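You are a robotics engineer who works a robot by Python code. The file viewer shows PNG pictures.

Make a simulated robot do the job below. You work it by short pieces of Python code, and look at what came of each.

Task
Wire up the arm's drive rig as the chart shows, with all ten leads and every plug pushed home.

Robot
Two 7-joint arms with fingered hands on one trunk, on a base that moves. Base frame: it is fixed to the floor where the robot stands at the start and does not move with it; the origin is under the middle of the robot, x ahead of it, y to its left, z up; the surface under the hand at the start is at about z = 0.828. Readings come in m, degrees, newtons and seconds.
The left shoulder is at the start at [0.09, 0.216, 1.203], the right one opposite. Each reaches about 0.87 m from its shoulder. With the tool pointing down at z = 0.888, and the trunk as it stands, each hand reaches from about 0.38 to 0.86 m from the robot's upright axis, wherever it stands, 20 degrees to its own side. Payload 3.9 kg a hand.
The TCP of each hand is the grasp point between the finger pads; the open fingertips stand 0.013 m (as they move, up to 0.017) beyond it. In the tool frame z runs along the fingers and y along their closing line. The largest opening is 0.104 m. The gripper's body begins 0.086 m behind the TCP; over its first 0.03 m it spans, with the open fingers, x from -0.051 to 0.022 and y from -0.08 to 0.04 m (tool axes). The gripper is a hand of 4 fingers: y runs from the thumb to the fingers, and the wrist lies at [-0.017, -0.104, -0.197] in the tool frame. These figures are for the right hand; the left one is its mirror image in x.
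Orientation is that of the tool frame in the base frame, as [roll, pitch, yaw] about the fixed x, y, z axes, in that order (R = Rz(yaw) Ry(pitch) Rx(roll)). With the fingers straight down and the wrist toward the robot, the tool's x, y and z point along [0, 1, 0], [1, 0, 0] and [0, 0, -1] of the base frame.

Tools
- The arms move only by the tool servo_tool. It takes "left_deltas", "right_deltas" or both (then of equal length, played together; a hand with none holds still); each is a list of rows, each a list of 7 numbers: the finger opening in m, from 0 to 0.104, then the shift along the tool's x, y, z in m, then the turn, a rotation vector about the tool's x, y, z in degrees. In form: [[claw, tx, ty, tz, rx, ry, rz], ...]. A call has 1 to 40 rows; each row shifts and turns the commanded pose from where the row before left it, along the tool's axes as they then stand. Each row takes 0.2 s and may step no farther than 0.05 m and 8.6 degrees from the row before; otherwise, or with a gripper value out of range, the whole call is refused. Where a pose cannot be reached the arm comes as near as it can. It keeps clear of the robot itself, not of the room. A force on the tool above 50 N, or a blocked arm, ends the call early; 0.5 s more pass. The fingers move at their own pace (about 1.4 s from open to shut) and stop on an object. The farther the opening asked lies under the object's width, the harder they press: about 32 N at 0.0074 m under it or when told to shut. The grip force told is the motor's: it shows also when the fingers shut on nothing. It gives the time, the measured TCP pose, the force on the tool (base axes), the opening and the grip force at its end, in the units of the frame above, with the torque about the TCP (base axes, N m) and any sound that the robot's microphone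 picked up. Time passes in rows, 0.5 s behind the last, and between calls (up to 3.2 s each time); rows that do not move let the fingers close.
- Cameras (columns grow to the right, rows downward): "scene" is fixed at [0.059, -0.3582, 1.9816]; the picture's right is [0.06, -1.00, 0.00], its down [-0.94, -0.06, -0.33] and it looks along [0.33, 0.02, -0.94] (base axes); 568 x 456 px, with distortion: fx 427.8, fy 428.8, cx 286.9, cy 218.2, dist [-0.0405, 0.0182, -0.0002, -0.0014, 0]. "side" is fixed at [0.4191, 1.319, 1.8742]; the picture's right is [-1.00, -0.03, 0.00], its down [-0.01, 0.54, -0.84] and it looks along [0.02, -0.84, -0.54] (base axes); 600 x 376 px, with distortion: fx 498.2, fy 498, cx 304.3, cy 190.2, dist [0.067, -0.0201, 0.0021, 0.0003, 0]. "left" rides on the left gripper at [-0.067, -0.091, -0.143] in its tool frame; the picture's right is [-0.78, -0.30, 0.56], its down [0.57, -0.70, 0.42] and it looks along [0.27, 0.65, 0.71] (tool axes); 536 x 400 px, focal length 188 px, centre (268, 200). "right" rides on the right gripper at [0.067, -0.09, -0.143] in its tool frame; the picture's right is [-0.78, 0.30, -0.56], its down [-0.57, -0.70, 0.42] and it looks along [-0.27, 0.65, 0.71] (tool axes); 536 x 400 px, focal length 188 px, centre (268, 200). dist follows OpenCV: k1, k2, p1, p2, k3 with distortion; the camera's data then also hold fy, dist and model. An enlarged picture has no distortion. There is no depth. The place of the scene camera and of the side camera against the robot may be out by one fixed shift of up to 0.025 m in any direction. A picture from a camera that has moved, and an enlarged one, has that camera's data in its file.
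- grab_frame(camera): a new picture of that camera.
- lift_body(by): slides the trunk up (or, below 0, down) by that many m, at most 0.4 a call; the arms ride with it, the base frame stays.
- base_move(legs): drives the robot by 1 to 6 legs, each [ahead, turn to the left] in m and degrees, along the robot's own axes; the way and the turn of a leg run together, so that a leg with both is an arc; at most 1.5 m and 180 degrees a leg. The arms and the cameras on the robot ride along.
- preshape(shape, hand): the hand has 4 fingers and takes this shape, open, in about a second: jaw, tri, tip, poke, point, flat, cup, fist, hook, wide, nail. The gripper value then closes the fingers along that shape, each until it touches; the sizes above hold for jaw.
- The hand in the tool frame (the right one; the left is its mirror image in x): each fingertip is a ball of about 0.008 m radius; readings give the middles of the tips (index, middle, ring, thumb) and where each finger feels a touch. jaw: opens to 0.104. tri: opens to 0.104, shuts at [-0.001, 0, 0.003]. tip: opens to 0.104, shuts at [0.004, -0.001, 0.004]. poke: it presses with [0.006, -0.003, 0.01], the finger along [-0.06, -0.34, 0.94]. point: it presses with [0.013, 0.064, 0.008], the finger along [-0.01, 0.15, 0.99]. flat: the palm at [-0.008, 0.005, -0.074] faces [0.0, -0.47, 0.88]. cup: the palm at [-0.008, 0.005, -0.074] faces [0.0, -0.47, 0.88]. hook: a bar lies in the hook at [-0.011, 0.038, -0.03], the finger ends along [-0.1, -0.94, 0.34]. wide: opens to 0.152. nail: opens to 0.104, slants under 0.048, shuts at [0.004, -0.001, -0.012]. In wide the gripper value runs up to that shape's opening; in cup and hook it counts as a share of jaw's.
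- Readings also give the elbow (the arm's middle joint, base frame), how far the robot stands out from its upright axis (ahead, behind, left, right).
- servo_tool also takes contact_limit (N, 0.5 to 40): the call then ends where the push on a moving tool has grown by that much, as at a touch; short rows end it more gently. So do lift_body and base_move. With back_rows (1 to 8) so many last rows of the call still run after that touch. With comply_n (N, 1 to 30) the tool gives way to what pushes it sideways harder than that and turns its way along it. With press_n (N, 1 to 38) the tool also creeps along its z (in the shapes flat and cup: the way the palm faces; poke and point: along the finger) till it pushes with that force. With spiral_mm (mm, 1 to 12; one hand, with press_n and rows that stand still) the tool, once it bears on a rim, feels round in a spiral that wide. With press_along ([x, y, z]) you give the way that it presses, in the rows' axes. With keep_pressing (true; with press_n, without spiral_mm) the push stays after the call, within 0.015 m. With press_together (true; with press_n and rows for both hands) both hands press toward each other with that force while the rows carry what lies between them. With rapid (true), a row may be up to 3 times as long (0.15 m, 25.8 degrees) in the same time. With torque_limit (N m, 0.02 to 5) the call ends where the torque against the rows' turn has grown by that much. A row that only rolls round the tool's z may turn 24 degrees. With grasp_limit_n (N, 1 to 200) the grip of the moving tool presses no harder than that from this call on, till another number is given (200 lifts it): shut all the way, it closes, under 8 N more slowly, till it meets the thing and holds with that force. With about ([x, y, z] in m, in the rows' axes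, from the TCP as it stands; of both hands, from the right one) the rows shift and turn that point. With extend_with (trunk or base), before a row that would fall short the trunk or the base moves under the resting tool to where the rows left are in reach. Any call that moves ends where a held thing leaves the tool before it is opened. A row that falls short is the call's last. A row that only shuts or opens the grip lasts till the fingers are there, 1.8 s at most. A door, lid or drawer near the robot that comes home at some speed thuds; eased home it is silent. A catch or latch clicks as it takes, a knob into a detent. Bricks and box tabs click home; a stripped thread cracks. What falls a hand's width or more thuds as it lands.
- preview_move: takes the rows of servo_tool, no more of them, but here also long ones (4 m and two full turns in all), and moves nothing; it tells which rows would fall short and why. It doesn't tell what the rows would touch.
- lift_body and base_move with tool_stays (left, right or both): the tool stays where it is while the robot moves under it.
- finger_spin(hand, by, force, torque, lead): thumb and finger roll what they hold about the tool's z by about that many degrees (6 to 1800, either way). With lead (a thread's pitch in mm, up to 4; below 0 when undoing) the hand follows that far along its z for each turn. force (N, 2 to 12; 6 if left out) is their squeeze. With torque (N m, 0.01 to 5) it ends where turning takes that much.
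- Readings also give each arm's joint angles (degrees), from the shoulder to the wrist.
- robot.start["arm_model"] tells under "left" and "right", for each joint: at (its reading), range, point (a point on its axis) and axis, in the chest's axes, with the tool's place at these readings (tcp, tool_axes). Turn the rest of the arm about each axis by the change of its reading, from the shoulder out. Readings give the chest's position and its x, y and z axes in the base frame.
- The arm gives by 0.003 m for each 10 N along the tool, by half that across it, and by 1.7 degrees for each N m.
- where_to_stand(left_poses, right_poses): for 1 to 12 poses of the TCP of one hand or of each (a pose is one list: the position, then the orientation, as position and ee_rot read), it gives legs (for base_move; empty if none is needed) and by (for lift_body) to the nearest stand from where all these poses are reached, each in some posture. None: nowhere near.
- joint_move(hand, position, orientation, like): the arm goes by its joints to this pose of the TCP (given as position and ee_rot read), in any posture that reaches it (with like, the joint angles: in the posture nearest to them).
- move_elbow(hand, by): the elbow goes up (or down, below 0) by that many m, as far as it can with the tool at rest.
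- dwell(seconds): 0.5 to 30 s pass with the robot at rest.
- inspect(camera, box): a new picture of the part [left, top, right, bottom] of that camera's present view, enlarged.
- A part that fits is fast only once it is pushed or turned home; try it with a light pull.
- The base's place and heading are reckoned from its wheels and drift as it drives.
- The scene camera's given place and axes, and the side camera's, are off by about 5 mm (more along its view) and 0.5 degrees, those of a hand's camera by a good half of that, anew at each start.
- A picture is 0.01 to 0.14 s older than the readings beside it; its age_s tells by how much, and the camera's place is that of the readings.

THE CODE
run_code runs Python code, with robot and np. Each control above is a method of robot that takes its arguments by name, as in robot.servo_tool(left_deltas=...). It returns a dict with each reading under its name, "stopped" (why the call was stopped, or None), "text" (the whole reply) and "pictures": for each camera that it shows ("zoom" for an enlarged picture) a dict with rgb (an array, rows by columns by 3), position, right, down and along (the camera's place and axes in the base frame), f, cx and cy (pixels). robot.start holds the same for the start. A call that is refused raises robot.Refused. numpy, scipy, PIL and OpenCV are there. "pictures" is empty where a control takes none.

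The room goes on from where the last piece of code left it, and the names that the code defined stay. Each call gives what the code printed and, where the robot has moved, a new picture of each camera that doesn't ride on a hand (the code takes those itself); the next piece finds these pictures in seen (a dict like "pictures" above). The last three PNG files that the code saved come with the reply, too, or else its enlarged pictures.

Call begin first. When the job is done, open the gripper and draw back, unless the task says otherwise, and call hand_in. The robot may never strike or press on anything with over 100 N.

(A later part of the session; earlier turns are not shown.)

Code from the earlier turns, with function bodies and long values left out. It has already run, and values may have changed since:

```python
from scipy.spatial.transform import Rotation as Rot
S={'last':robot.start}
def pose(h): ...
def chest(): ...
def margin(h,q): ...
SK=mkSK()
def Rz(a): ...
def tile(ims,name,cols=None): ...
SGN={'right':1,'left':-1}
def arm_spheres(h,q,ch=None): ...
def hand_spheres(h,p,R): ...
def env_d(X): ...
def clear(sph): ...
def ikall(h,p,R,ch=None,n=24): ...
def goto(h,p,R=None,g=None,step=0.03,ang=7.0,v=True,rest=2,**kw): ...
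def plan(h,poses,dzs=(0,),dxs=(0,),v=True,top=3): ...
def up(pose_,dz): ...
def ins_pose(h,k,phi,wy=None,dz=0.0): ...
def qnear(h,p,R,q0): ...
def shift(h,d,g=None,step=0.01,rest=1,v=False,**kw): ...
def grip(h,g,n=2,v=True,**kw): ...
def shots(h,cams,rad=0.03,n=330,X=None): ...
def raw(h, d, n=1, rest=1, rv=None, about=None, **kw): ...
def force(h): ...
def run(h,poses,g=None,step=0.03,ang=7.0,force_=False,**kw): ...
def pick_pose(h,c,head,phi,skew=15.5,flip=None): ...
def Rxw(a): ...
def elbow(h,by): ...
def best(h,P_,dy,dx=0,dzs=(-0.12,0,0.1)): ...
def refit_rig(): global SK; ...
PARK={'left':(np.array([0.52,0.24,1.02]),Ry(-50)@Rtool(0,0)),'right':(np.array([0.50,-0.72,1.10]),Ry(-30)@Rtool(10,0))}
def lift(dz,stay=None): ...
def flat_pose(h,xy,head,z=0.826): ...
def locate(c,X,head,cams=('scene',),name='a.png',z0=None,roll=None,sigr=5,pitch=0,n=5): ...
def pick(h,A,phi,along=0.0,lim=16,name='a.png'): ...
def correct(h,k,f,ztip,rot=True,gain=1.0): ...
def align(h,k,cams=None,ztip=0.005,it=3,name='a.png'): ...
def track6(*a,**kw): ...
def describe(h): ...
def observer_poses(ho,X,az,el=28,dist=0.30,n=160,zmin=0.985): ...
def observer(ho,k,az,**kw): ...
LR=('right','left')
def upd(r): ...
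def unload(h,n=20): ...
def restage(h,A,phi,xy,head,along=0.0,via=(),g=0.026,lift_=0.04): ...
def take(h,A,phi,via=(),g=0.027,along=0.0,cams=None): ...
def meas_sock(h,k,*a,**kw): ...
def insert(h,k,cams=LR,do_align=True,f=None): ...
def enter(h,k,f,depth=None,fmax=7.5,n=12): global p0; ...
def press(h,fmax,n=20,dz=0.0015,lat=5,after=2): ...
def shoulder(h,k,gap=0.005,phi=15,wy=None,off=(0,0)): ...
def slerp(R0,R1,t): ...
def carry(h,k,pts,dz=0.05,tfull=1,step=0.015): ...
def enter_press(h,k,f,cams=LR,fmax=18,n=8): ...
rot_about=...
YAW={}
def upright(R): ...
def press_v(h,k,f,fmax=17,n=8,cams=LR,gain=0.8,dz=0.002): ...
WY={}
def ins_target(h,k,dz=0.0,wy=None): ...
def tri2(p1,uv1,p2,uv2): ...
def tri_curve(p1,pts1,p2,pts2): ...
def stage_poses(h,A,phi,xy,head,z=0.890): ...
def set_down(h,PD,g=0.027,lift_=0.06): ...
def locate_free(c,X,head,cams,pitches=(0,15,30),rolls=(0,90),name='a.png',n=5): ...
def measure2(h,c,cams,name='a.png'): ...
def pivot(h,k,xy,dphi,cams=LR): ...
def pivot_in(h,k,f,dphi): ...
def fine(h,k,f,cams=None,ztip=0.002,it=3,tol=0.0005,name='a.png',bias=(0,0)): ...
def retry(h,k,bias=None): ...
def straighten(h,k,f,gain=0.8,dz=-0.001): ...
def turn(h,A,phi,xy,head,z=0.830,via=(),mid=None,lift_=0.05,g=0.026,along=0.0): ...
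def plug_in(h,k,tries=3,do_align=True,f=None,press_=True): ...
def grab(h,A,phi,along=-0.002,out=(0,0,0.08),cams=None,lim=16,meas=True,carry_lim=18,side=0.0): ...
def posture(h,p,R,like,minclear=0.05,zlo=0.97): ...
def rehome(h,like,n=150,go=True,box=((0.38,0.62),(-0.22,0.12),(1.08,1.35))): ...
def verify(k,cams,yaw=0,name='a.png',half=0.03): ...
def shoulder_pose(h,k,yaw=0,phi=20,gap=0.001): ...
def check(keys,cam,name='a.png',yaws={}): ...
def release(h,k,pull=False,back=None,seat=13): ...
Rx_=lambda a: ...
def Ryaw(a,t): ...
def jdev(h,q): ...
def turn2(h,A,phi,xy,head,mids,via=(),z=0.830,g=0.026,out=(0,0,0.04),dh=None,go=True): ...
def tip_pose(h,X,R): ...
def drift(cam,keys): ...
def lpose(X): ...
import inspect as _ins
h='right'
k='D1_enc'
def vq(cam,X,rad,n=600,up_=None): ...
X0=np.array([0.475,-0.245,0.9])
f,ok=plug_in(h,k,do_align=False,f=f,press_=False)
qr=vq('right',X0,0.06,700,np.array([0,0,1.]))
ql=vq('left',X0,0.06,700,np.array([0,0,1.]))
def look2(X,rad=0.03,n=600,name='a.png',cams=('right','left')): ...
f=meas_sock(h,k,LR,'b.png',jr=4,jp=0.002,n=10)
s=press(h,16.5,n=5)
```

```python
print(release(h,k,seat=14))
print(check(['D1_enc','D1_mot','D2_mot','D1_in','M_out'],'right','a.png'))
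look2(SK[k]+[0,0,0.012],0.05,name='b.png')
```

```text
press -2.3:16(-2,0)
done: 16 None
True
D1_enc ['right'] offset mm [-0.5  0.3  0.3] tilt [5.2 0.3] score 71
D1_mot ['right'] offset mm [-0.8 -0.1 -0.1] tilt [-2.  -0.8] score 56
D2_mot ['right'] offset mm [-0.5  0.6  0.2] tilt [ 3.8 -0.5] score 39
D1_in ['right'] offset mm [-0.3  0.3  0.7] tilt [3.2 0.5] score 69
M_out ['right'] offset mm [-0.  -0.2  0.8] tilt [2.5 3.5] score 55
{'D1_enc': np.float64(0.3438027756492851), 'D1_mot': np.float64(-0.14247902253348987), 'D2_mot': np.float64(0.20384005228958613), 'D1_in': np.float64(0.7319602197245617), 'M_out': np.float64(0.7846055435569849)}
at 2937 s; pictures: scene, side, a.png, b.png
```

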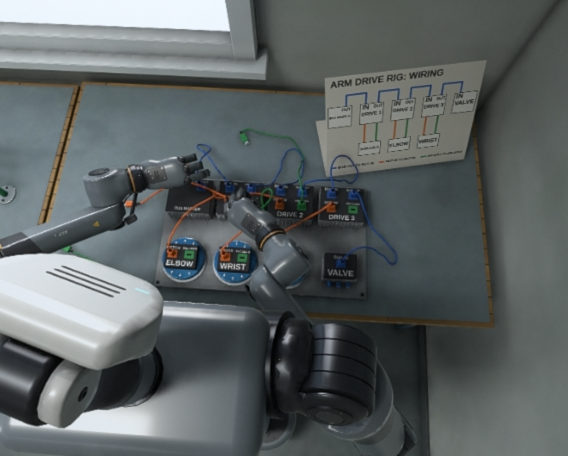

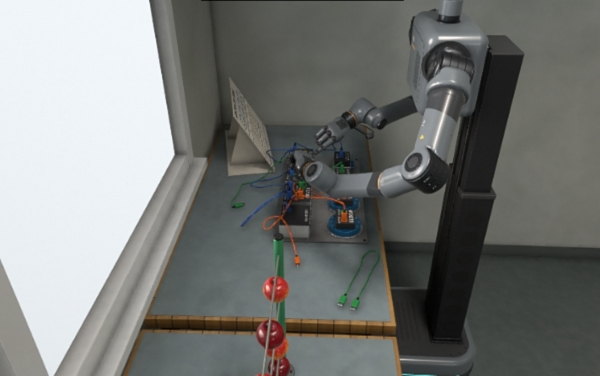

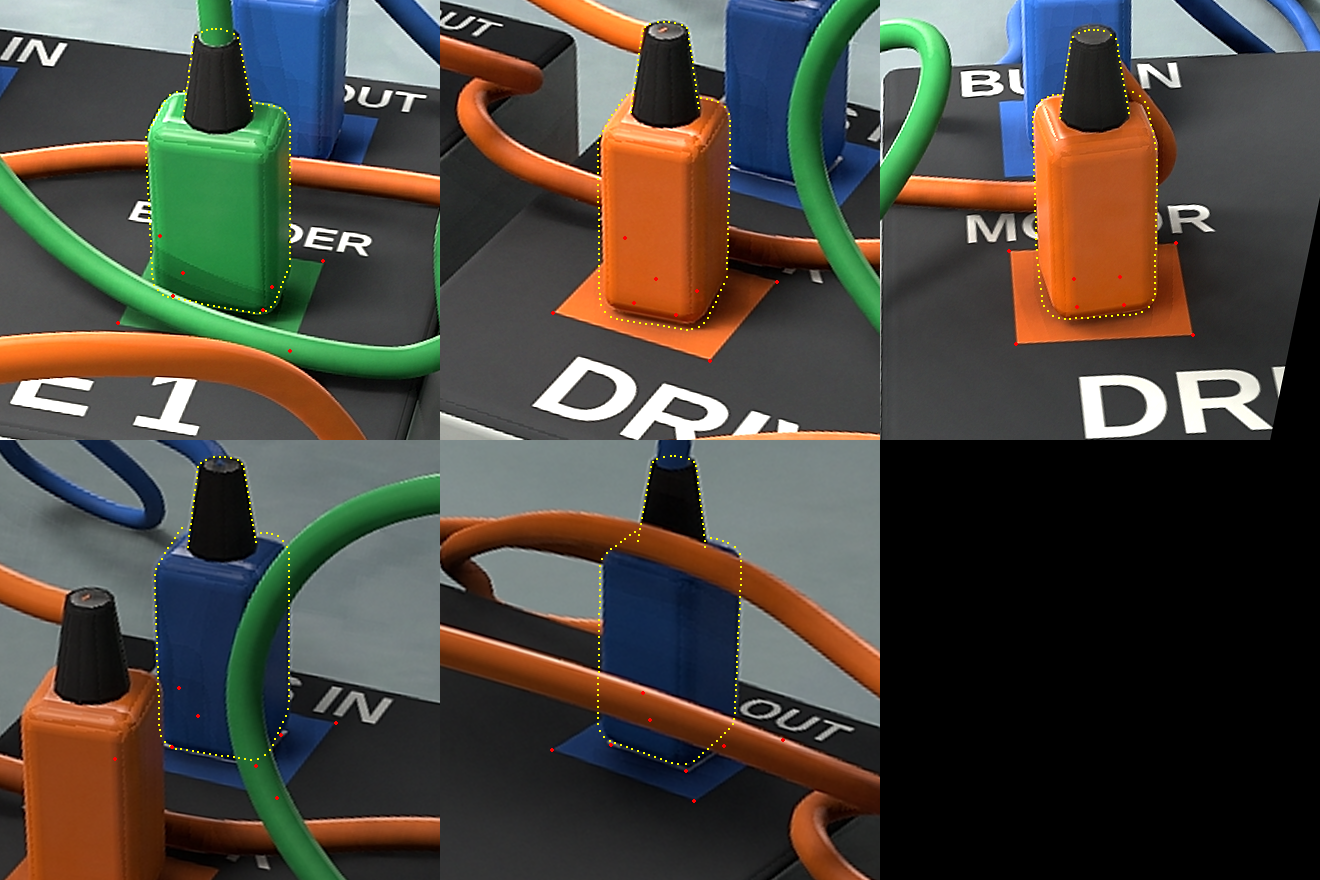

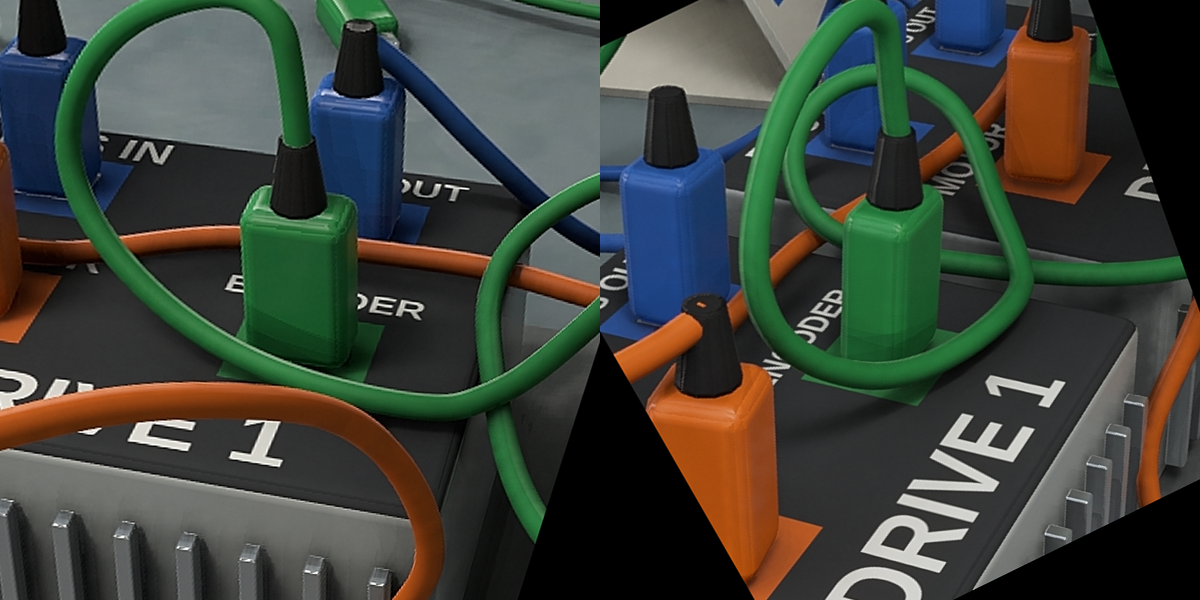

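```python
print(PARK, YAW, WY)
p,R=pose('right'); run('right',[(p+[0,-0.05,0.12],R)],contact_limit=3)
X=np.array([0.50,-0.08,0.89])
tile([vq('right',X,0.15,640,np.array([0,0,1.]))['rgb'],vq('side',X,0.15,640,np.array([0,0,1.]))['rgb']],'a.png',cols=2)
```

```text
{'left': (array([0.52, 0.24, 1.02]), array([[ 0.    ,  0.6428,  0.766 ],
       [ 1.    ,  0.    ,  0.    ],
       [ 0.    ,  0.766 , -0.6428]])), 'right': (array([ 0.5 , -0.72,  1.1 ]), array([[-0.1504,  0.8529,  0.5   ],
       [ 0.9848,  0.1736,  0.    ],
       [-0.0868,  0.4924, -0.866 ]]))} {'WR_mot': 40, 'EL_mot': -25} {'EL_enc': -90}
preview: every row is in reach
r p=[0.4195, -0.2969, 1.1585] F=[-0.55, 0.2, -0.09] w=0.0305 gf=0.0 q=[-15, 58, -37, 143, -15, -26, 10]    err mm [ 0.2 -2.   0.4] deg 0.2
   margin 0 clear 0.228 upper-rwall elbow [0.0184, -0.6556, 1.2515]
at 2943 s; pictures: scene, side, a.png
```

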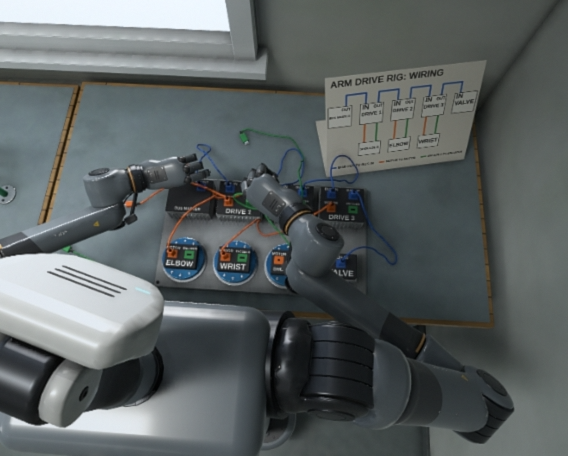

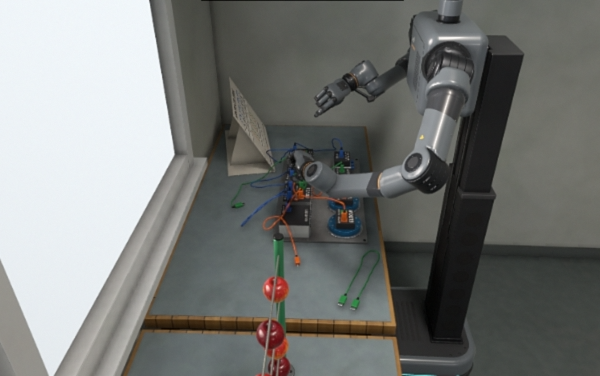

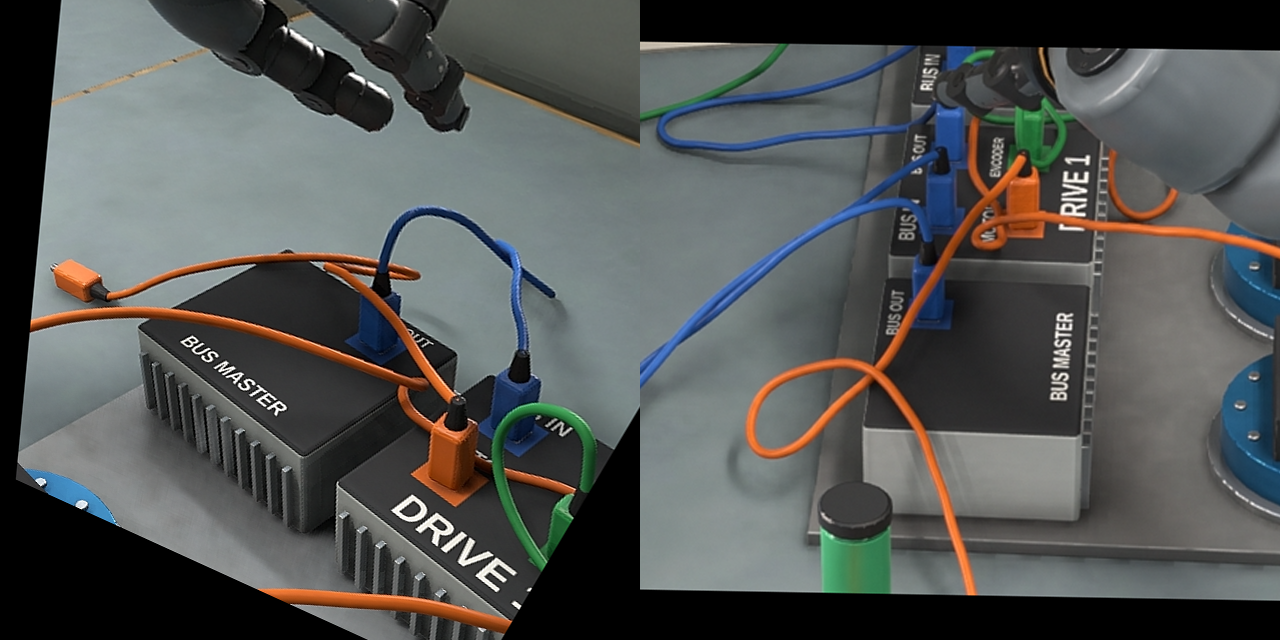

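```python
p,R=pose('left'); run('left',[(p+[0,0.03,0.12],R),(np.array([0.45,0.25,1.2]),slerp(R,PARK['left'][1],0.6))],g=0.03,contact_limit=3)
A=locate('o',(0.485,0.115),95,('scene','side'),'a.png'); A['col']='o'
for phi in (47,):
    pk=pick_pose('right',[*A['c'][:2],0.83],A['head'],phi)
    print(pk[0]); 
    for s in hand_spheres('right',*pk): print(np.round(s[0],3),s[1],s[2])
    c_=plan('right',[up(pk,0.15),up(pk,0.07),pk],dzs=(0,-0.05,-0.1,-0.15),top=6)
```

```text
preview: every row is in reach
l p=[0.4501, 0.2508, 1.2002] F=[-0.16, 0.18, 0.25] w=0.0308 gf=0.1 q=[-54, 70, 17, 112, 22, 34, 26]    err mm [0.1 0.8 0.2] deg 0.3
   margin 11 clear 0.153 wrist-pole elbow [-0.0626, 0.291, 1.3831]
  roll 0 score 142; -> o [0.476 0.107 0.826] head 98.3 pitch 1.2 bank -2.6 roll 0 ['scene', 'side'] off [ 0.2 -0.   0.1 -0. ]
[0.4761 0.1015 0.83  ]
[ 0.421 -0.005  0.936] 0.04 wrist
[0.41  0.06  0.994] 0.022 cam
[0.463 0.02  0.906] 0.035 palm
[0.501 0.03  0.884] 0.03 palm
  dz 0 dx 0 margin -1 q0 [  78   -4 -101   56 -145   31  -42] q1 [  51  -20  -32    5 -161   -4 -115] clear 0.052 palm-drives body 0.087
  dz 0 dx 0 margin -1 q0 [ 38  -6 -75  63  -1 -42 117] q1 [  46  -14 -117   25   -4  -17  165] clear 0.052 palm-drives body 0.014
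  dz 0 dx 0 margin -1 q0 [  92  -10 -136   65   12  -26 -160] q1 [  55  -16 -143   25    0  -16 -165] clear 0.052 palm-drives body 0.092
  dz 0 dx 0 margin -1 q0 [  50   -2  -68   60 -161   40  -76] q1 [  49  -20  -20    5 -156   -5 -132] clear 0.052 palm-drives body 0.075
  dz -0.05 dx 0 margin -1 q0 [  84    0  -99   65 -140   35  -42] q1 [  60  -20 -104   19 -140   14  -59] clear 0.021 palm-drives body 0.100
  dz -0.05 dx 0 margin -1 q0 [ 41  -3 -74  73   4 -49 115] q1 [ 37 -20 -77  23 -19 -17 134] clear 0.021 palm-drives body 0.020
at 2962 s; pictures: scene, side, a.png
```

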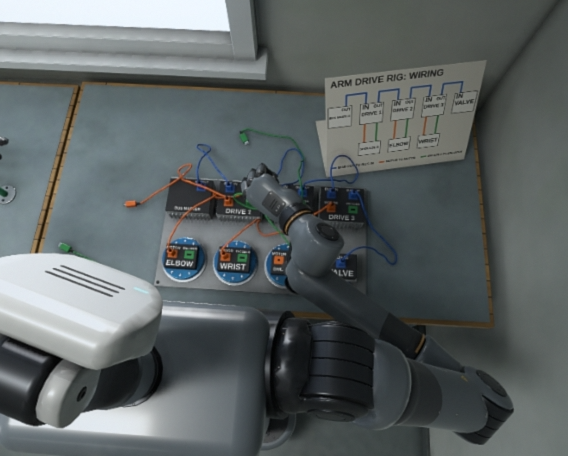

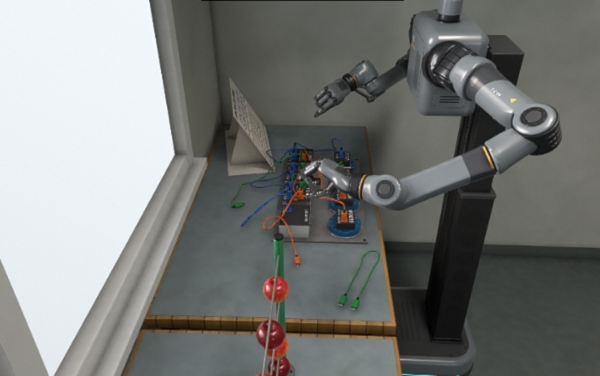

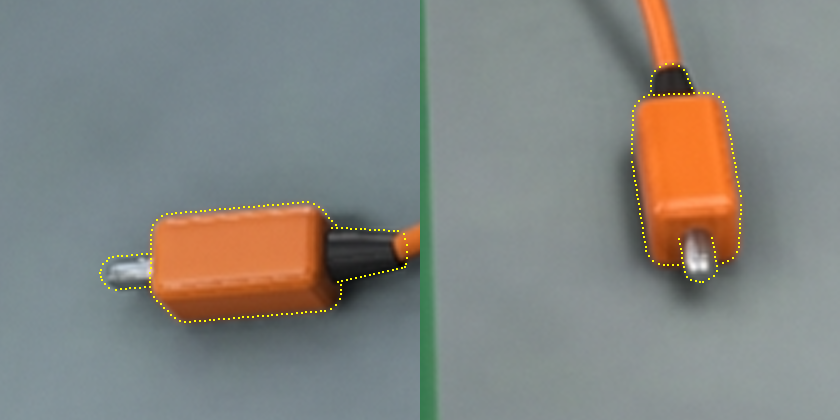

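```python
def caps_at(h,p,R,half=0.008):
    s=np.array([SGN[h],1,1]); i0=np.array([0.008,half+0.004,0.004])*s; t0=np.array([-0.002,-half-0.005,0.004])*s
    L=[(i0,i0+np.array([0.002,0.013,-0.015])*s,0.0083,'i1'),(i0+np.array([0.002,0.013,-0.015])*s,i0+np.array([0.003,0.026,-0.04])*s,0.0105,'i2'),
       (t0,t0+np.array([0,-0.014,-0.018])*s,0.0093,'t1'),(t0+np.array([0,-0.014,-0.018])*s,np.array([0.002,-0.036,-0.042])*s,0.012,'t2'),(np.array([0.002,-0.036,-0.048])*s,np.array([0.002,-0.04,-0.075])*s,0.0205,'t3'),
       (np.array([-0.011,0.0,-0.046])*s,np.array([-0.011,0.036,-0.036])*s,0.011,'m'),(np.array([-0.031,0.0,-0.052])*s,np.array([-0.034,0.036,-0.042])*s,0.011,'r'),
       (np.array([-0.01,0.02,-0.085])*s,np.array([-0.017,-0.1,-0.19])*s,0.04,'palm'),(np.array([0.067,-0.09,-0.143])*s,np.array([0.02,-0.09,-0.15])*s,0.02,'cam')]
    return [(p+R@a,p+R@b,r,n) for a,b,r,n in L]
def plug_clear(h,p,R,keys,half=0.008):
    best=(9,)
    for a,b,r,n in caps_at(h,p,R,half):
        P=a+np.linspace(0,1,12)[:,None]*(b-a)
        for k_ in keys:
            for lo,hi in (([-0.0075,-0.0105,0],[0.0075,0.0105,0.03]),([-0.004,-0.004,0.03],[0.004,0.004,0.045])):
                d=np.linalg.norm(np.maximum(np.maximum(SK[k_]+lo-P,P-SK[k_]-hi),0),axis=1).min()-r
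                if d<best[0]: best=(round(d,4),n,k_)
    return best
for h_ in ('right','left'):
    for yaw in (-60,-45,-30,-15,0,15,30):
        P_=rot_about(ins_pose(h_,'SH_mot',47),SK['SH_mot'],yaw)
        print(h_,yaw,plug_clear(h_,*P_,['SH_enc','WR_mot','V_in']),'cam',np.round(hand_spheres(h_,*P_)[1][0],3),'wrist',np.round(hand_spheres(h_,*P_)[0][0],3))
```

```text
right -60 (np.float64(0.0159), 't1', 'SH_enc') cam [ 0.178 -0.22   0.93 ] wrist [ 0.208 -0.27   0.996]
right -45 (np.float64(0.0132), 't1', 'SH_enc') cam [ 0.155 -0.26   0.93 ] wrist [ 0.197 -0.301  0.996]
right -30 (np.float64(0.0105), 't1', 'SH_enc') cam [ 0.143 -0.306  0.93 ] wrist [ 0.194 -0.334  0.996]
right -15 (np.float64(0.0043), 't2', 'SH_enc') cam [ 0.144 -0.353  0.93 ] wrist [ 0.2   -0.367  0.996]
right 0 (np.float64(-0.0036), 't2', 'SH_enc') cam [ 0.156 -0.398  0.93 ] wrist [ 0.215 -0.397  0.996]
right 15 (np.float64(-0.0097), 't2', 'SH_enc') cam [ 0.18  -0.438  0.93 ] wrist [ 0.236 -0.422  0.996]
right 30 (np.float64(-0.012), 't2', 'SH_enc') cam [ 0.214 -0.471  0.93 ] wrist [ 0.264 -0.441  0.996]
left -60 (np.float64(0.0157), 'cam', 'WR_mot') cam [ 0.304 -0.149  0.93 ] wrist [ 0.331 -0.2    0.996]
left -45 (np.float64(0.0163), 'i1', 'SH_enc') cam [ 0.258 -0.159  0.93 ] wrist [ 0.298 -0.202  0.996]
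left -30 (np.float64(0.0113), 'i2', 'SH_enc') cam [ 0.217 -0.181  0.93 ] wrist [ 0.266 -0.212  0.996]
left -15 (np.float64(0.004), 'i2', 'SH_enc') cam [ 0.183 -0.213  0.93 ] wrist [ 0.238 -0.231  0.996]
left 0 (np.float64(-0.0026), 'i2', 'SH_enc') cam [ 0.158 -0.253  0.93 ] wrist [ 0.216 -0.255  0.996]
left 15 (np.float64(-0.0085), 'i2', 'SH_enc') cam [ 0.144 -0.298  0.93 ] wrist [ 0.201 -0.285  0.996]
left 30 (np.float64(-0.0105), 'i2', 'SH_enc') cam [ 0.143 -0.344  0.93 ] wrist [ 0.194 -0.317  0.996]
at 2962 s; pictures: none, as the robot has not moved
```

```python
def p6(P_): return [float(a) for a in P_[0]]+[float(a) for a in Rot.from_matrix(P_[1]).as_euler('xyz',degrees=True)]
c0,C0=chest(); print(c0,np.round(C0,3)); print({k_:v for k_,v in S['last'].items() if 'base' in k_ or 'stands' in k_})
for phi in (50,57):
  pk=pick_pose('right',[*A['c'][:2],0.83],A['head'],phi)
  print(phi,[(np.round(s[0],3),s[2]) for s in hand_spheres('right',*pk)])
  for turn_ in (0,10,15,20,25):
    best=None
    for dz in (0,-0.05,-0.1,-0.15):
        Rb=Rz(np.radians(turn_)); ch=(np.array([c0[0],c0[1],c0[2]+dz]),Rb@C0)
        o=ikall('right',*pk,ch,20)
        for a in o[:3]:
            if best is None or a[1]>best[0]: best=(round(a[1]),dz,np.round(a[0]).astype(int),round(a[2][0],3),a[2][1],round(a[3],3))
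    print('  turn',turn_,best)
print(robot.where_to_stand(right_poses=[p6(pk),p6(up(pk,0.1))])['text'])
```

```text
[-0.0044 -0.1962  1.4165] [[ 1.     0.013  0.   ]
 [-0.013  1.     0.   ]
 [ 0.    -0.     1.   ]]
{'stands out': [0.47, 0.242, 0.609, 0.534]}
50 [(array([0.42 , 0.001, 0.941]), 'wrist'), (array([0.409, 0.068, 0.996]), 'cam'), (array([0.463, 0.024, 0.91 ]), 'palm'), (array([0.5  , 0.033, 0.889]), 'palm')]
  turn 0 (19, -0.15, array([  76,   -4,  -97,   56, -143,   35,  -50]), np.float64(0.005), 'palm-drives', np.float64(0.134))
  turn 10 (24, -0.15, array([ 29,   1, -64,  73,  -7, -49, 112]), np.float64(0.005), 'palm-drives', np.float64(0.029))
  turn 15 (28, -0.1, array([ 29,   5, -68,  68, -10, -43, 123]), np.float64(0.005), 'palm-drives', np.float64(0.043))
  turn 20 (39, -0.15, array([ 31,  16, -68,  84,  -5, -53, 125]), np.float64(0.005), 'palm-drives', np.float64(0.085))
  turn 25 (37, -0.15, array([ 20,  14, -56,  87, -11, -54, 115]), np.float64(0.005), 'palm-drives', np.float64(0.065))
57 [(array([0.418, 0.015, 0.952]), 'wrist'), (array([0.406, 0.088, 0.998]), 'cam'), (array([0.461, 0.034, 0.919]), 'palm'), (array([0.499, 0.041, 0.897]), 'palm')]
  turn 0 (15, -0.15, array([  81,   -8, -101,   52, -134,   38,  -55]), np.float64(0.015), 'palm-drives', np.float64(0.129))
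  turn 10 (30, -0.15, array([ 48,   7, -84,  74,   7, -56, 128]), np.float64(0.015), 'palm-drives', np.float64(0.098))
  turn 15 (32, -0.15, array([ 38,   9, -73,  78,   0, -59, 121]), np.float64(0.015), 'palm-drives', np.float64(0.077))
  turn 20 (38, -0.15, array([ 35,  15, -71,  83,  -1, -61, 122]), np.float64(0.015), 'palm-drives', np.float64(0.089))
  turn 25 (30, -0.1, array([ 19,   7, -54,  76, -16, -54, 111]), np.float64(0.015), 'palm-drives', np.float64(0.036))
legs: [[0.0, -90.0], [-0.075, 0.0], [0.0, 90.0]]
by: -0.2
at 2962 s; pictures: scene, side
```

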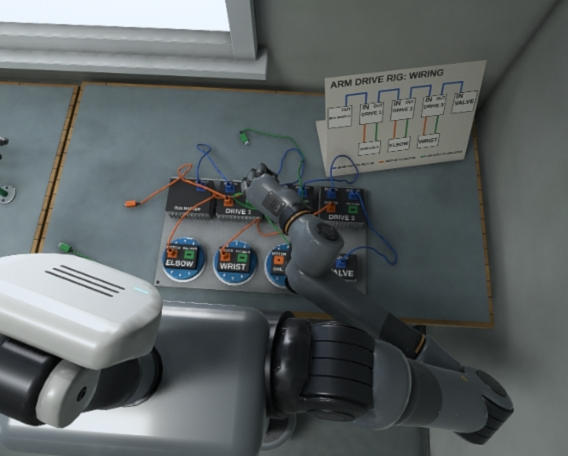

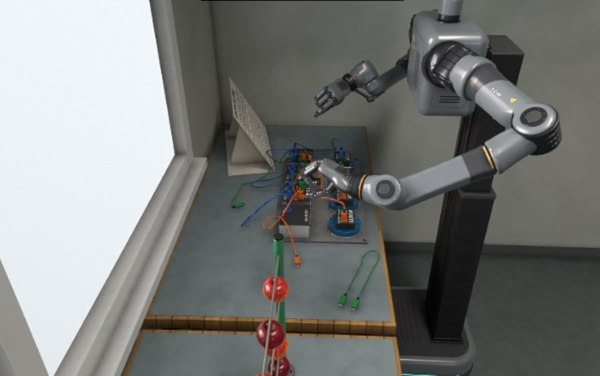

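```python
p,R=pose('right'); run('right',[(np.array([0.52,-0.30,1.20]),R)])
print(drift('right',['D3_enc','SH_mot','WR_enc']))
r=upd(robot.base_move(legs=[[0,20]])); print(r['stopped']); print(r['text'][:600]); print(chest())
```

```text
preview: every row is in reach
r p=[0.5204, -0.2996, 1.2001] F=[0.91, 0.07, 0.15] w=0.0305 gf=0.1 q=[10, 62, -39, 135, 4, -30, 11]    err mm [0.4 0.4 0.1] deg 0.3
   margin 9 clear 0.220 upper-rwall elbow [0.1227, -0.6681, 1.2727]
None
None
t: 2966.1
left_position: [0.2689, 0.3796, 1.1989]
left_ee_rot: [130.7, -14.1, 83.2]
left_ft_force: [0.3, -0.1, -0.2]
left_torque: [0.0, 0.01, -0.01]
left_grip_width: 0.0308
left_grasp_force: 0.0
left_shape: tip
left_fingertips: [[-0.0091, 0.0218, 0.0041], [0.0103, -0.0047, -0.0457], [0.0307, -0.0074, -0.0539], [-0.0003, -0.024, 0.0035]]
left_joint angles: [-54.5, 70.8, 17.6, 112.6, 22.3, 34.2, 26.7]
left_elbow: [-0.2219, 0.2363, 1.3797]
right_position: [0.5242, -0.1135, 1.1993]
right_ee_rot: [150.8, 36.8, 160.8]
right_ft_force: [-0.1, -0.2, 0.1]
right_torque: [0.01, -0.02, 0.06]
right_grip_wid
(array([-0.0047, -0.1957,  1.4165]), array([[ 0.9446, -0.3284, -0.0002],
       [ 0.3284,  0.9446,  0.0005],
       [ 0.    , -0.0005,  1.    ]]))
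at 2966 s; pictures: scene, side
```

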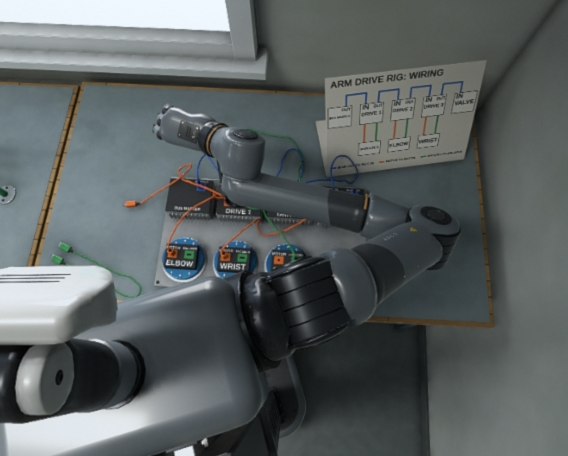

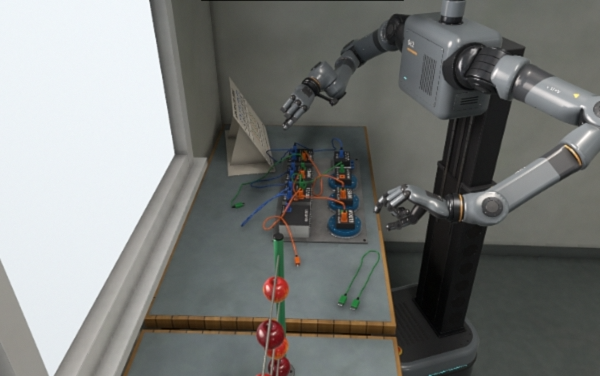

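```python
h='right';k='SH_mot'; phi=54
pk=pick_pose(h,[*A['c'][:2],0.83],A['head'],phi)
lift(-0.12)
p,R=pose(h)
print(np.round(pk[1],2))
ok=run(h,[(np.array([0.52,0.0,1.10]),slerp(R,pk[1],0.5)),up(pk,0.2)],g=0.026)
q=np.array(S['last']['right_joint angles']); 
for dz in (0.07,0.0):
    q1,e=qnear(h,*up(pk,dz),q); sp=arm_spheres(h,q1); print(np.round(q1),e,margin(h,q1),clear(sp)); 
print([(np.round(a,3),r_,n_) for a,r_,n_ in sp])
```

```text
chest z 1.2963 L [0.2695, 0.3779, 1.0796] R [0.5223, -0.1145, 1.0794] None
[[ 0.15  0.99 -0.07]
 [ 0.81 -0.09  0.58]
 [ 0.57 -0.14 -0.81]]
preview: every row is in reach
r p=[0.4788, 0.102, 1.0296] F=[0.14, 0.56, -0.72] w=0.0242 gf=0.1 q=[32, 9, -51, 102, 1, -82, 103]    err mm [ 2.7  0.5 -1. ] deg 0.0
   margin 32 clear 0.120 upper-motors elbow [0.3083, -0.329, 1.0632]
[ 25.   8. -57.  88.  -7. -64. 108.] 4.679724062205793e-16 31.498571112618656 (np.float64(0.06360162999310955), 'palm-drives')
[ 23.   6. -58.  76. -12. -53. 112.] 2.3785010579939505e-16 28.898566483885382 (np.float64(0.010671864455021947), 'palm-drives')
[(array([ 0.176, -0.368,  1.218]), 0.065, 'upper'), (array([ 0.216, -0.353,  1.126]), 0.065, 'upper'), (array([ 0.256, -0.338,  1.034]), 0.065, 'upper'), (array([ 0.288, -0.258,  1.024]), 0.053, 'fore'), (array([ 0.32 , -0.178,  1.014]), 0.051000000000000004, 'fore'), (array([ 0.352, -0.098,  1.005]), 0.049, 'fore'), (array([ 0.384, -0.018,  0.995]), 0.047, 'fore'), (array([0.419, 0.009, 0.947]), 0.04, 'wrist'), (array([0.407, 0.08 , 0.997]), 0.022, 'cam'), (array([0.462, 0.029, 0.916]), 0.035, 'palm'), (array([0.5  , 0.037, 0.894]), 0.03, 'palm')]
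at 2973 s; pictures: scene, side
```

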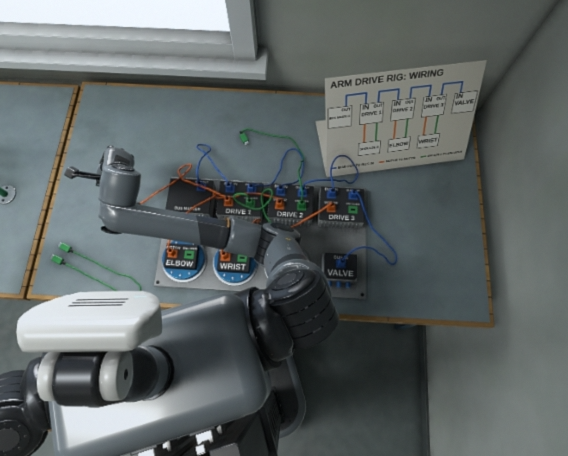

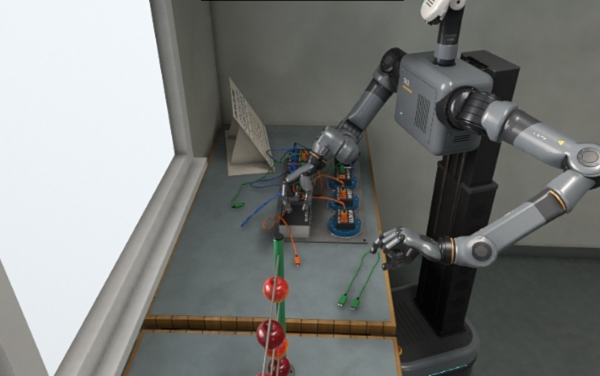

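```python
elbow(h,0.06)
ok=run(h,[up(pk,0.07)],g=0.026,contact_limit=3)
q=np.array(S['last']['right_joint angles']); q1,e=qnear(h,*pk,q); sp=arm_spheres(h,q1); print(np.round(q1),e,margin(h,q1),clear(sp)); print([(np.round(a,3),n_) for a,r_,n_ in sp[2:7]])
B=locate('o',A['c'][:2],A['head'],('right',),'a.png')
tile(shots(h,['right','side','left'],rad=0.12,n=460,X=np.array([0.46,0.05,0.89])),'b.png',cols=3)
```

```text
elbow [0.3765, -0.3576, 1.1192] [46, 22, -63, 106, 13, -79, 120] None
preview: every row is in reach
r p=[0.4764, 0.101, 0.9008] F=[0.0, -0.25, -0.11] w=0.0242 gf=0.2 q=[38, 19, -72, 91, 2, -63, 125]    err mm [ 0.3 -0.5  0.2] deg 0.1
   margin 43 clear 0.063 palm-drives elbow [0.3416, -0.3624, 1.0839]
[ 28.  10. -65.  77.  -8. -53. 119.] 2.667155067873145e-16 33.48470122212845 (np.float64(0.010683715312760612), 'palm-drives')
[(array([ 0.285, -0.346,  1.046]), 'upper'), (array([ 0.31 , -0.264,  1.033]), 'fore'), (array([ 0.334, -0.182,  1.021]), 'fore'), (array([ 0.359, -0.1  ,  1.008]), 'fore'), (array([ 0.384, -0.018,  0.995]), 'fore')]
not seen
at 2980 s; pictures: scene, side, a.png, b.png
```

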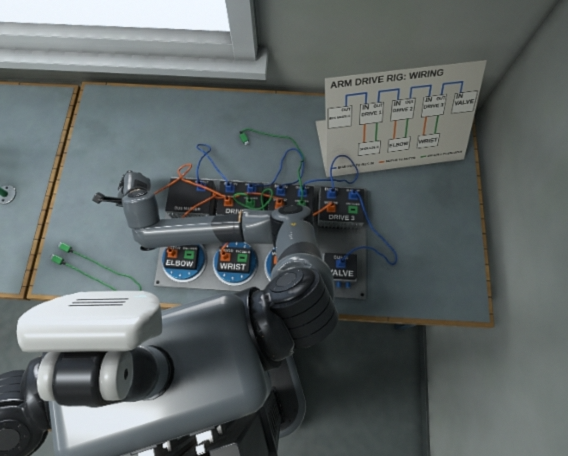

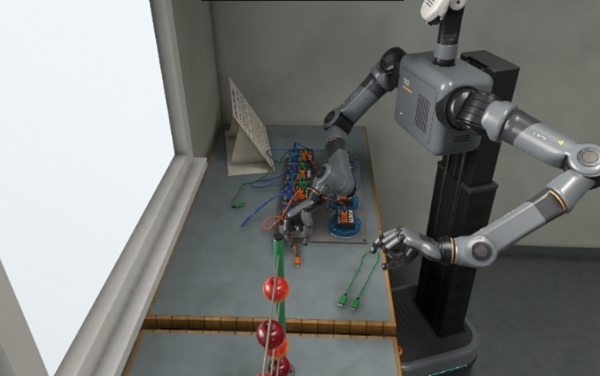

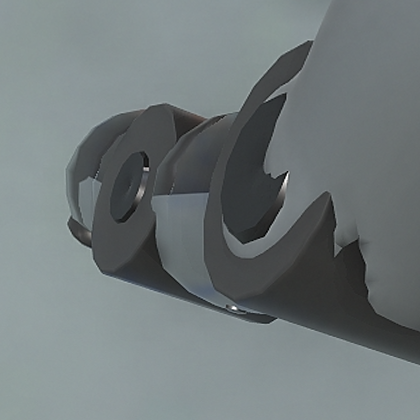

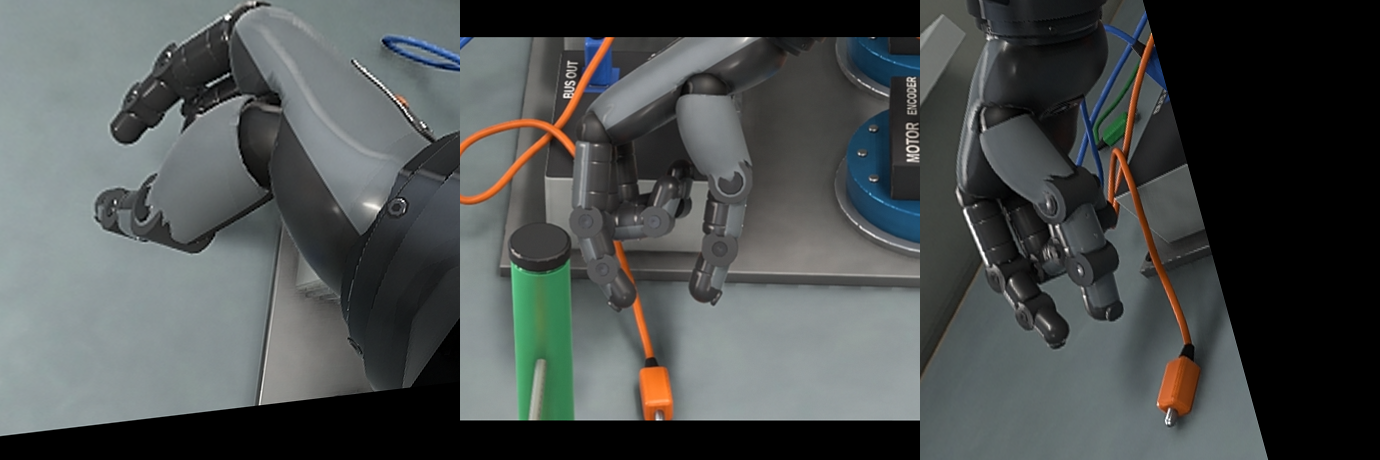

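```python
B=locate('o',A['c'][:2],A['head'],('left',),None)
ok=grab(h,A,phi,along=-0.001,out=(0,0,0.07),cams=('right','left','side')); print(ok)
```

```text
roll 0 score 90; -> o [0.4786 0.1048 0.827 ] head 100.2 pitch 2.0 bank 3.3 roll 0 ['left'] off [-0.2 -0.5]
hand camera sees plug shifted by [ 3.6 -3.1  0. ] score 45
settled err mm [-0.4 -0.1  0.6]
r p=[0.4776, 0.0991, 0.8308] F=[0.2, 0.3, 1.1] w=0.026 gf=0.0 q=[36, 16, -75, 78, -2, -53, 130] STOP stopped in row 14 (right hand): the force on the tool changed by as much as was asked; the ['the right forearm leant on something, up to 5 N'] [' [[0.0042, 0.0215, 0.0145], -, -, -]'] err mm [-1.2  0.8  6.2] deg 0.0
tips [0.8304 0.8309]
[0.0073, 0.0114, 0.0046] [-0.0027, -0.0132, 0.0018]
r p=[0.4779, 0.0984, 0.8998] F=[-0.1, -0.2, 0.2] w=0.0091 gf=6.8 q=[38, 19, -71, 91, 2, -62, 125]   [' [[0.006, 0.005, 0.0049], -, -, [-0.0015, -0.0078, 0.0024]]'] err mm [-0.8 -1.   0.1] deg 0.0
phi 55.6 slew 2.2 pinch [ 3.8 -2.   2.5] | axis [-0.106  0.994  0.03 ] width [-0.994 -0.106 -0.022] tip [0.4736 0.1248 0.8973]
True
at 2994 s; pictures: scene, side, a.png
```

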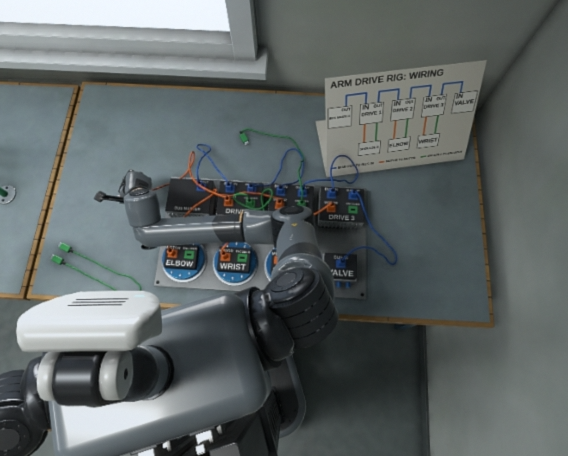

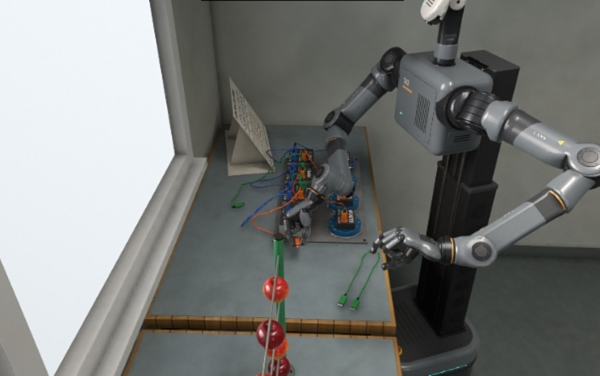

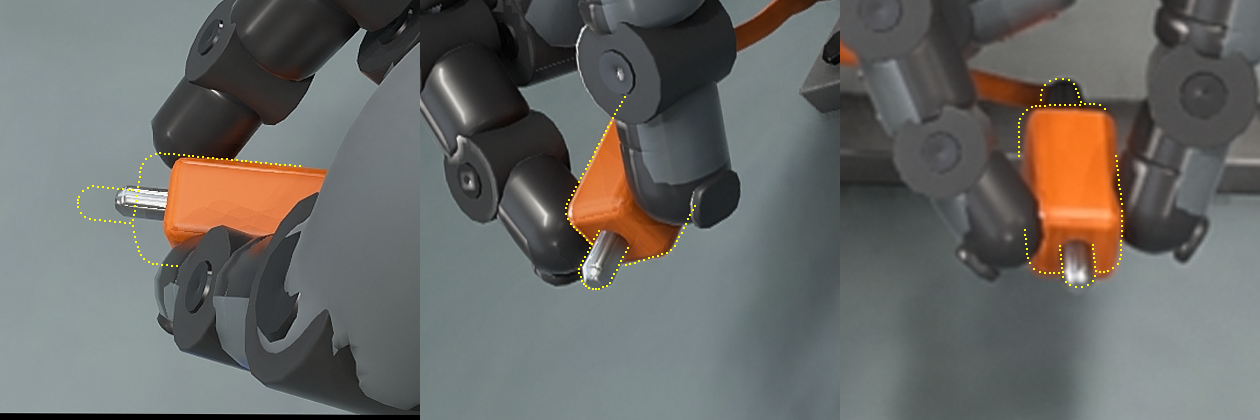

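```python
X=np.array([0.40,-0.05,0.93])
tile([vq('side',X,0.2,700,np.array([0,0,1.]))['rgb'],vq('left',X,0.2,700,np.array([0,0,1.]))['rgb']],'a.png',cols=2)
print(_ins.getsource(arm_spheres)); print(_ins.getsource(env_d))
print(check(['EL_mot'],'left','b.png',yaws={'EL_mot':-25}))
```

```text
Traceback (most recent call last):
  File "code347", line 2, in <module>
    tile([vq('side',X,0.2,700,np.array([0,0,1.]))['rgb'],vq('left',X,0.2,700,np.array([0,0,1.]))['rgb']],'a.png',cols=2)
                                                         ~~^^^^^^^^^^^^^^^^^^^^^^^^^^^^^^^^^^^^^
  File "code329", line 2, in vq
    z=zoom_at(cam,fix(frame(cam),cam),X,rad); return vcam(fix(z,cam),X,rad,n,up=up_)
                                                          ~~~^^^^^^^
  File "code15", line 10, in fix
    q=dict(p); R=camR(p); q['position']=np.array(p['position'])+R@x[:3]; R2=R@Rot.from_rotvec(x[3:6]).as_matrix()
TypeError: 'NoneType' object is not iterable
at 2994 s; pictures: 4918_zoom.png
```

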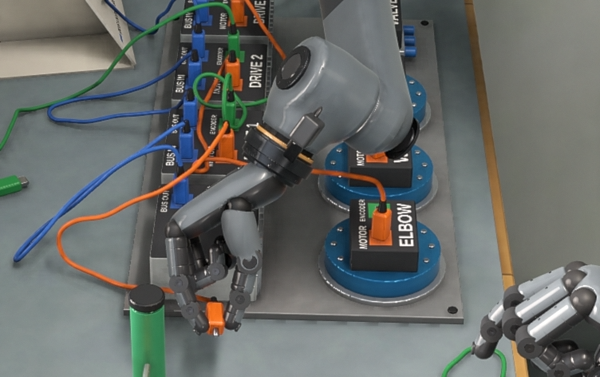

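```python
q=np.array(S['last']['right_joint angles']); c0,C0=chest()
for xy,hd in (((0.57,0.16),90),((0.55,0.17),95),((0.53,0.17),100),((0.58,0.13),85),((0.60,0.10),80)):
    P_=pick_pose(h,[*xy,0.83],hd,49); q1,e=qnear(h,*P_,q); sp=arm_spheres(h,q1)
    print(xy,hd,np.round(q1),'%.4f'%e,round(margin(h,q1)),clear(sp),[tuple(np.round(a,2)) for a,r_,n_ in sp[2:8]])
```

```text
(0.57, 0.16) 90 [ 43.  -3. -62.  43.  -6. -39. 130.] 0.0000 20 (np.float64(0.039260995369875734), 'palm-table') [(np.float64(0.3), np.float64(-0.25), np.float64(1.09)), (np.float64(0.34), np.float64(-0.18), np.float64(1.06)), (np.float64(0.38), np.float64(-0.11), np.float64(1.04)), (np.float64(0.42), np.float64(-0.04), np.float64(1.01)), (np.float64(0.46), np.float64(0.04), np.float64(0.98)), (np.float64(0.5), np.float64(0.06), np.float64(0.94))]
(0.55, 0.17) 95 [ 42.  -2. -63.  46.  -4. -38. 126.] 0.0000 21 (np.float64(0.03925959063137921), 'palm-table') [(np.float64(0.3), np.float64(-0.26), np.float64(1.09)), (np.float64(0.34), np.float64(-0.19), np.float64(1.06)), (np.float64(0.38), np.float64(-0.11), np.float64(1.04)), (np.float64(0.41), np.float64(-0.04), np.float64(1.01)), (np.float64(0.45), np.float64(0.04), np.float64(0.98)), (np.float64(0.49), np.float64(0.07), np.float64(0.94))]
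(0.53, 0.17) 100 [ 40.   0. -64.  52.  -2. -37. 121.] 0.0000 23 (np.float64(0.039258391288297584), 'palm-table') [(np.float64(0.3), np.float64(-0.27), np.float64(1.08)), (np.float64(0.34), np.float64(-0.2), np.float64(1.06)), (np.float64(0.37), np.float64(-0.12), np.float64(1.03)), (np.float64(0.41), np.float64(-0.05), np.float64(1.01)), (np.float64(0.44), np.float64(0.03), np.float64(0.98)), (np.float64(0.48), np.float64(0.06), np.float64(0.94))]
(0.58, 0.13) 85 [ 38.  -0. -58.  50. -10. -44. 132.] 0.0000 23 (np.float64(0.025488310021990215), 'palm-drives') [(np.float64(0.3), np.float64(-0.28), np.float64(1.08)), (np.float64(0.34), np.float64(-0.2), np.float64(1.05)), (np.float64(0.38), np.float64(-0.13), np.float64(1.03)), (np.float64(0.42), np.float64(-0.06), np.float64(1.01)), (np.float64(0.46), np.float64(0.02), np.float64(0.98)), (np.float64(0.5), np.float64(0.04), np.float64(0.94))]
(0.6, 0.1) 80 [ 36.   2. -55.  52. -13. -47. 133.] 0.0000 25 (np.float64(0.011589552588179917), 'palm-drives') [(np.float64(0.3), np.float64(-0.29), np.float64(1.07)), (np.float64(0.34), np.float64(-0.22), np.float64(1.05)), (np.float64(0.38), np.float64(-0.15), np.float64(1.03)), (np.float64(0.43), np.float64(-0.08), np.float64(1.01)), (np.float64(0.47), np.float64(-0.0), np.float64(0.98)), (np.float64(0.51), np.float64(0.01), np.float64(0.94))]
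at 2994 s; pictures: none, as the robot has not moved
```

```python
PD=pick_pose(h,[0.55,0.165,0.83],95,55)
ok=run(h,[(np.array([0.52,0.135,0.92]),PD[1]),up(PD,0.04)],step=0.015,contact_limit=3)
if ok:
    goto(h,*up(PD,0.015),step=0.008,contact_limit=3)
    r=goto(h,*up(PD,-0.01),step=0.003,contact_limit=2.5,rest=0)
    raw(h,[0,0,0.0015],1,1); grip(h,0.028,n=2,v=False); r=shift(h,[0,0,0.02],step=0.008,contact_limit=2.5,v=True)
    tile(shots(h,['right','side','left'],rad=0.06,n=460,X=np.array([0.55,0.15,0.84])),'b.png',cols=3)
```

```text
preview: every row is in reach
r p=[0.5497, 0.1589, 0.8717] F=[-0.03, 0.46, -0.29] w=0.009 gf=8.5 q=[49, 4, -71, 59, 8, -51, 125]   [' [[0.005, 0.0048, 0.0053], -, -, [-0.002, -0.0076, 0.0006]]'] err mm [-0.1 -0.7  1. ] deg 0.2
   margin 28 clear 0.086 palm-drives elbow [0.3421, -0.2711, 1.1095]
r p=[0.5491, 0.1607, 0.8446] F=[0.02, 0.66, -0.44] w=0.009 gf=7.7 q=[47, 2, -72, 53, 6, -46, 126]   [' [[0.006, 0.005, 0.0047], -, -, [-0.003, -0.0086, 0.0004]]'] err mm [-0.7  1.1 -1.1] deg 0.5
r p=[0.5476, 0.1614, 0.8336] F=[0.4, -0.1, 0.3] w=0.0089 gf=10.2 q=[47, 0, -72, 49, 5, -44, 127] STOP stopped in row 6 (right hand): the force on the tool changed by as much as was asked; the   [' [[0.0064, 0.0059, 0.0052], -, -, [-0.004, -0.0084, 0.0021]]'] err mm [-2.2  1.8 12.9] deg 0.3
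r p=[0.5484, 0.1614, 0.854] F=[-0.1, -0.4, -0.1] w=0.0276 gf=0.0 q=[47, 2, -71, 55, 6, -48, 125]    err mm [-1.4  1.9 -1.4] deg 0.0
at 3006 s; pictures: scene, side, b.png
```

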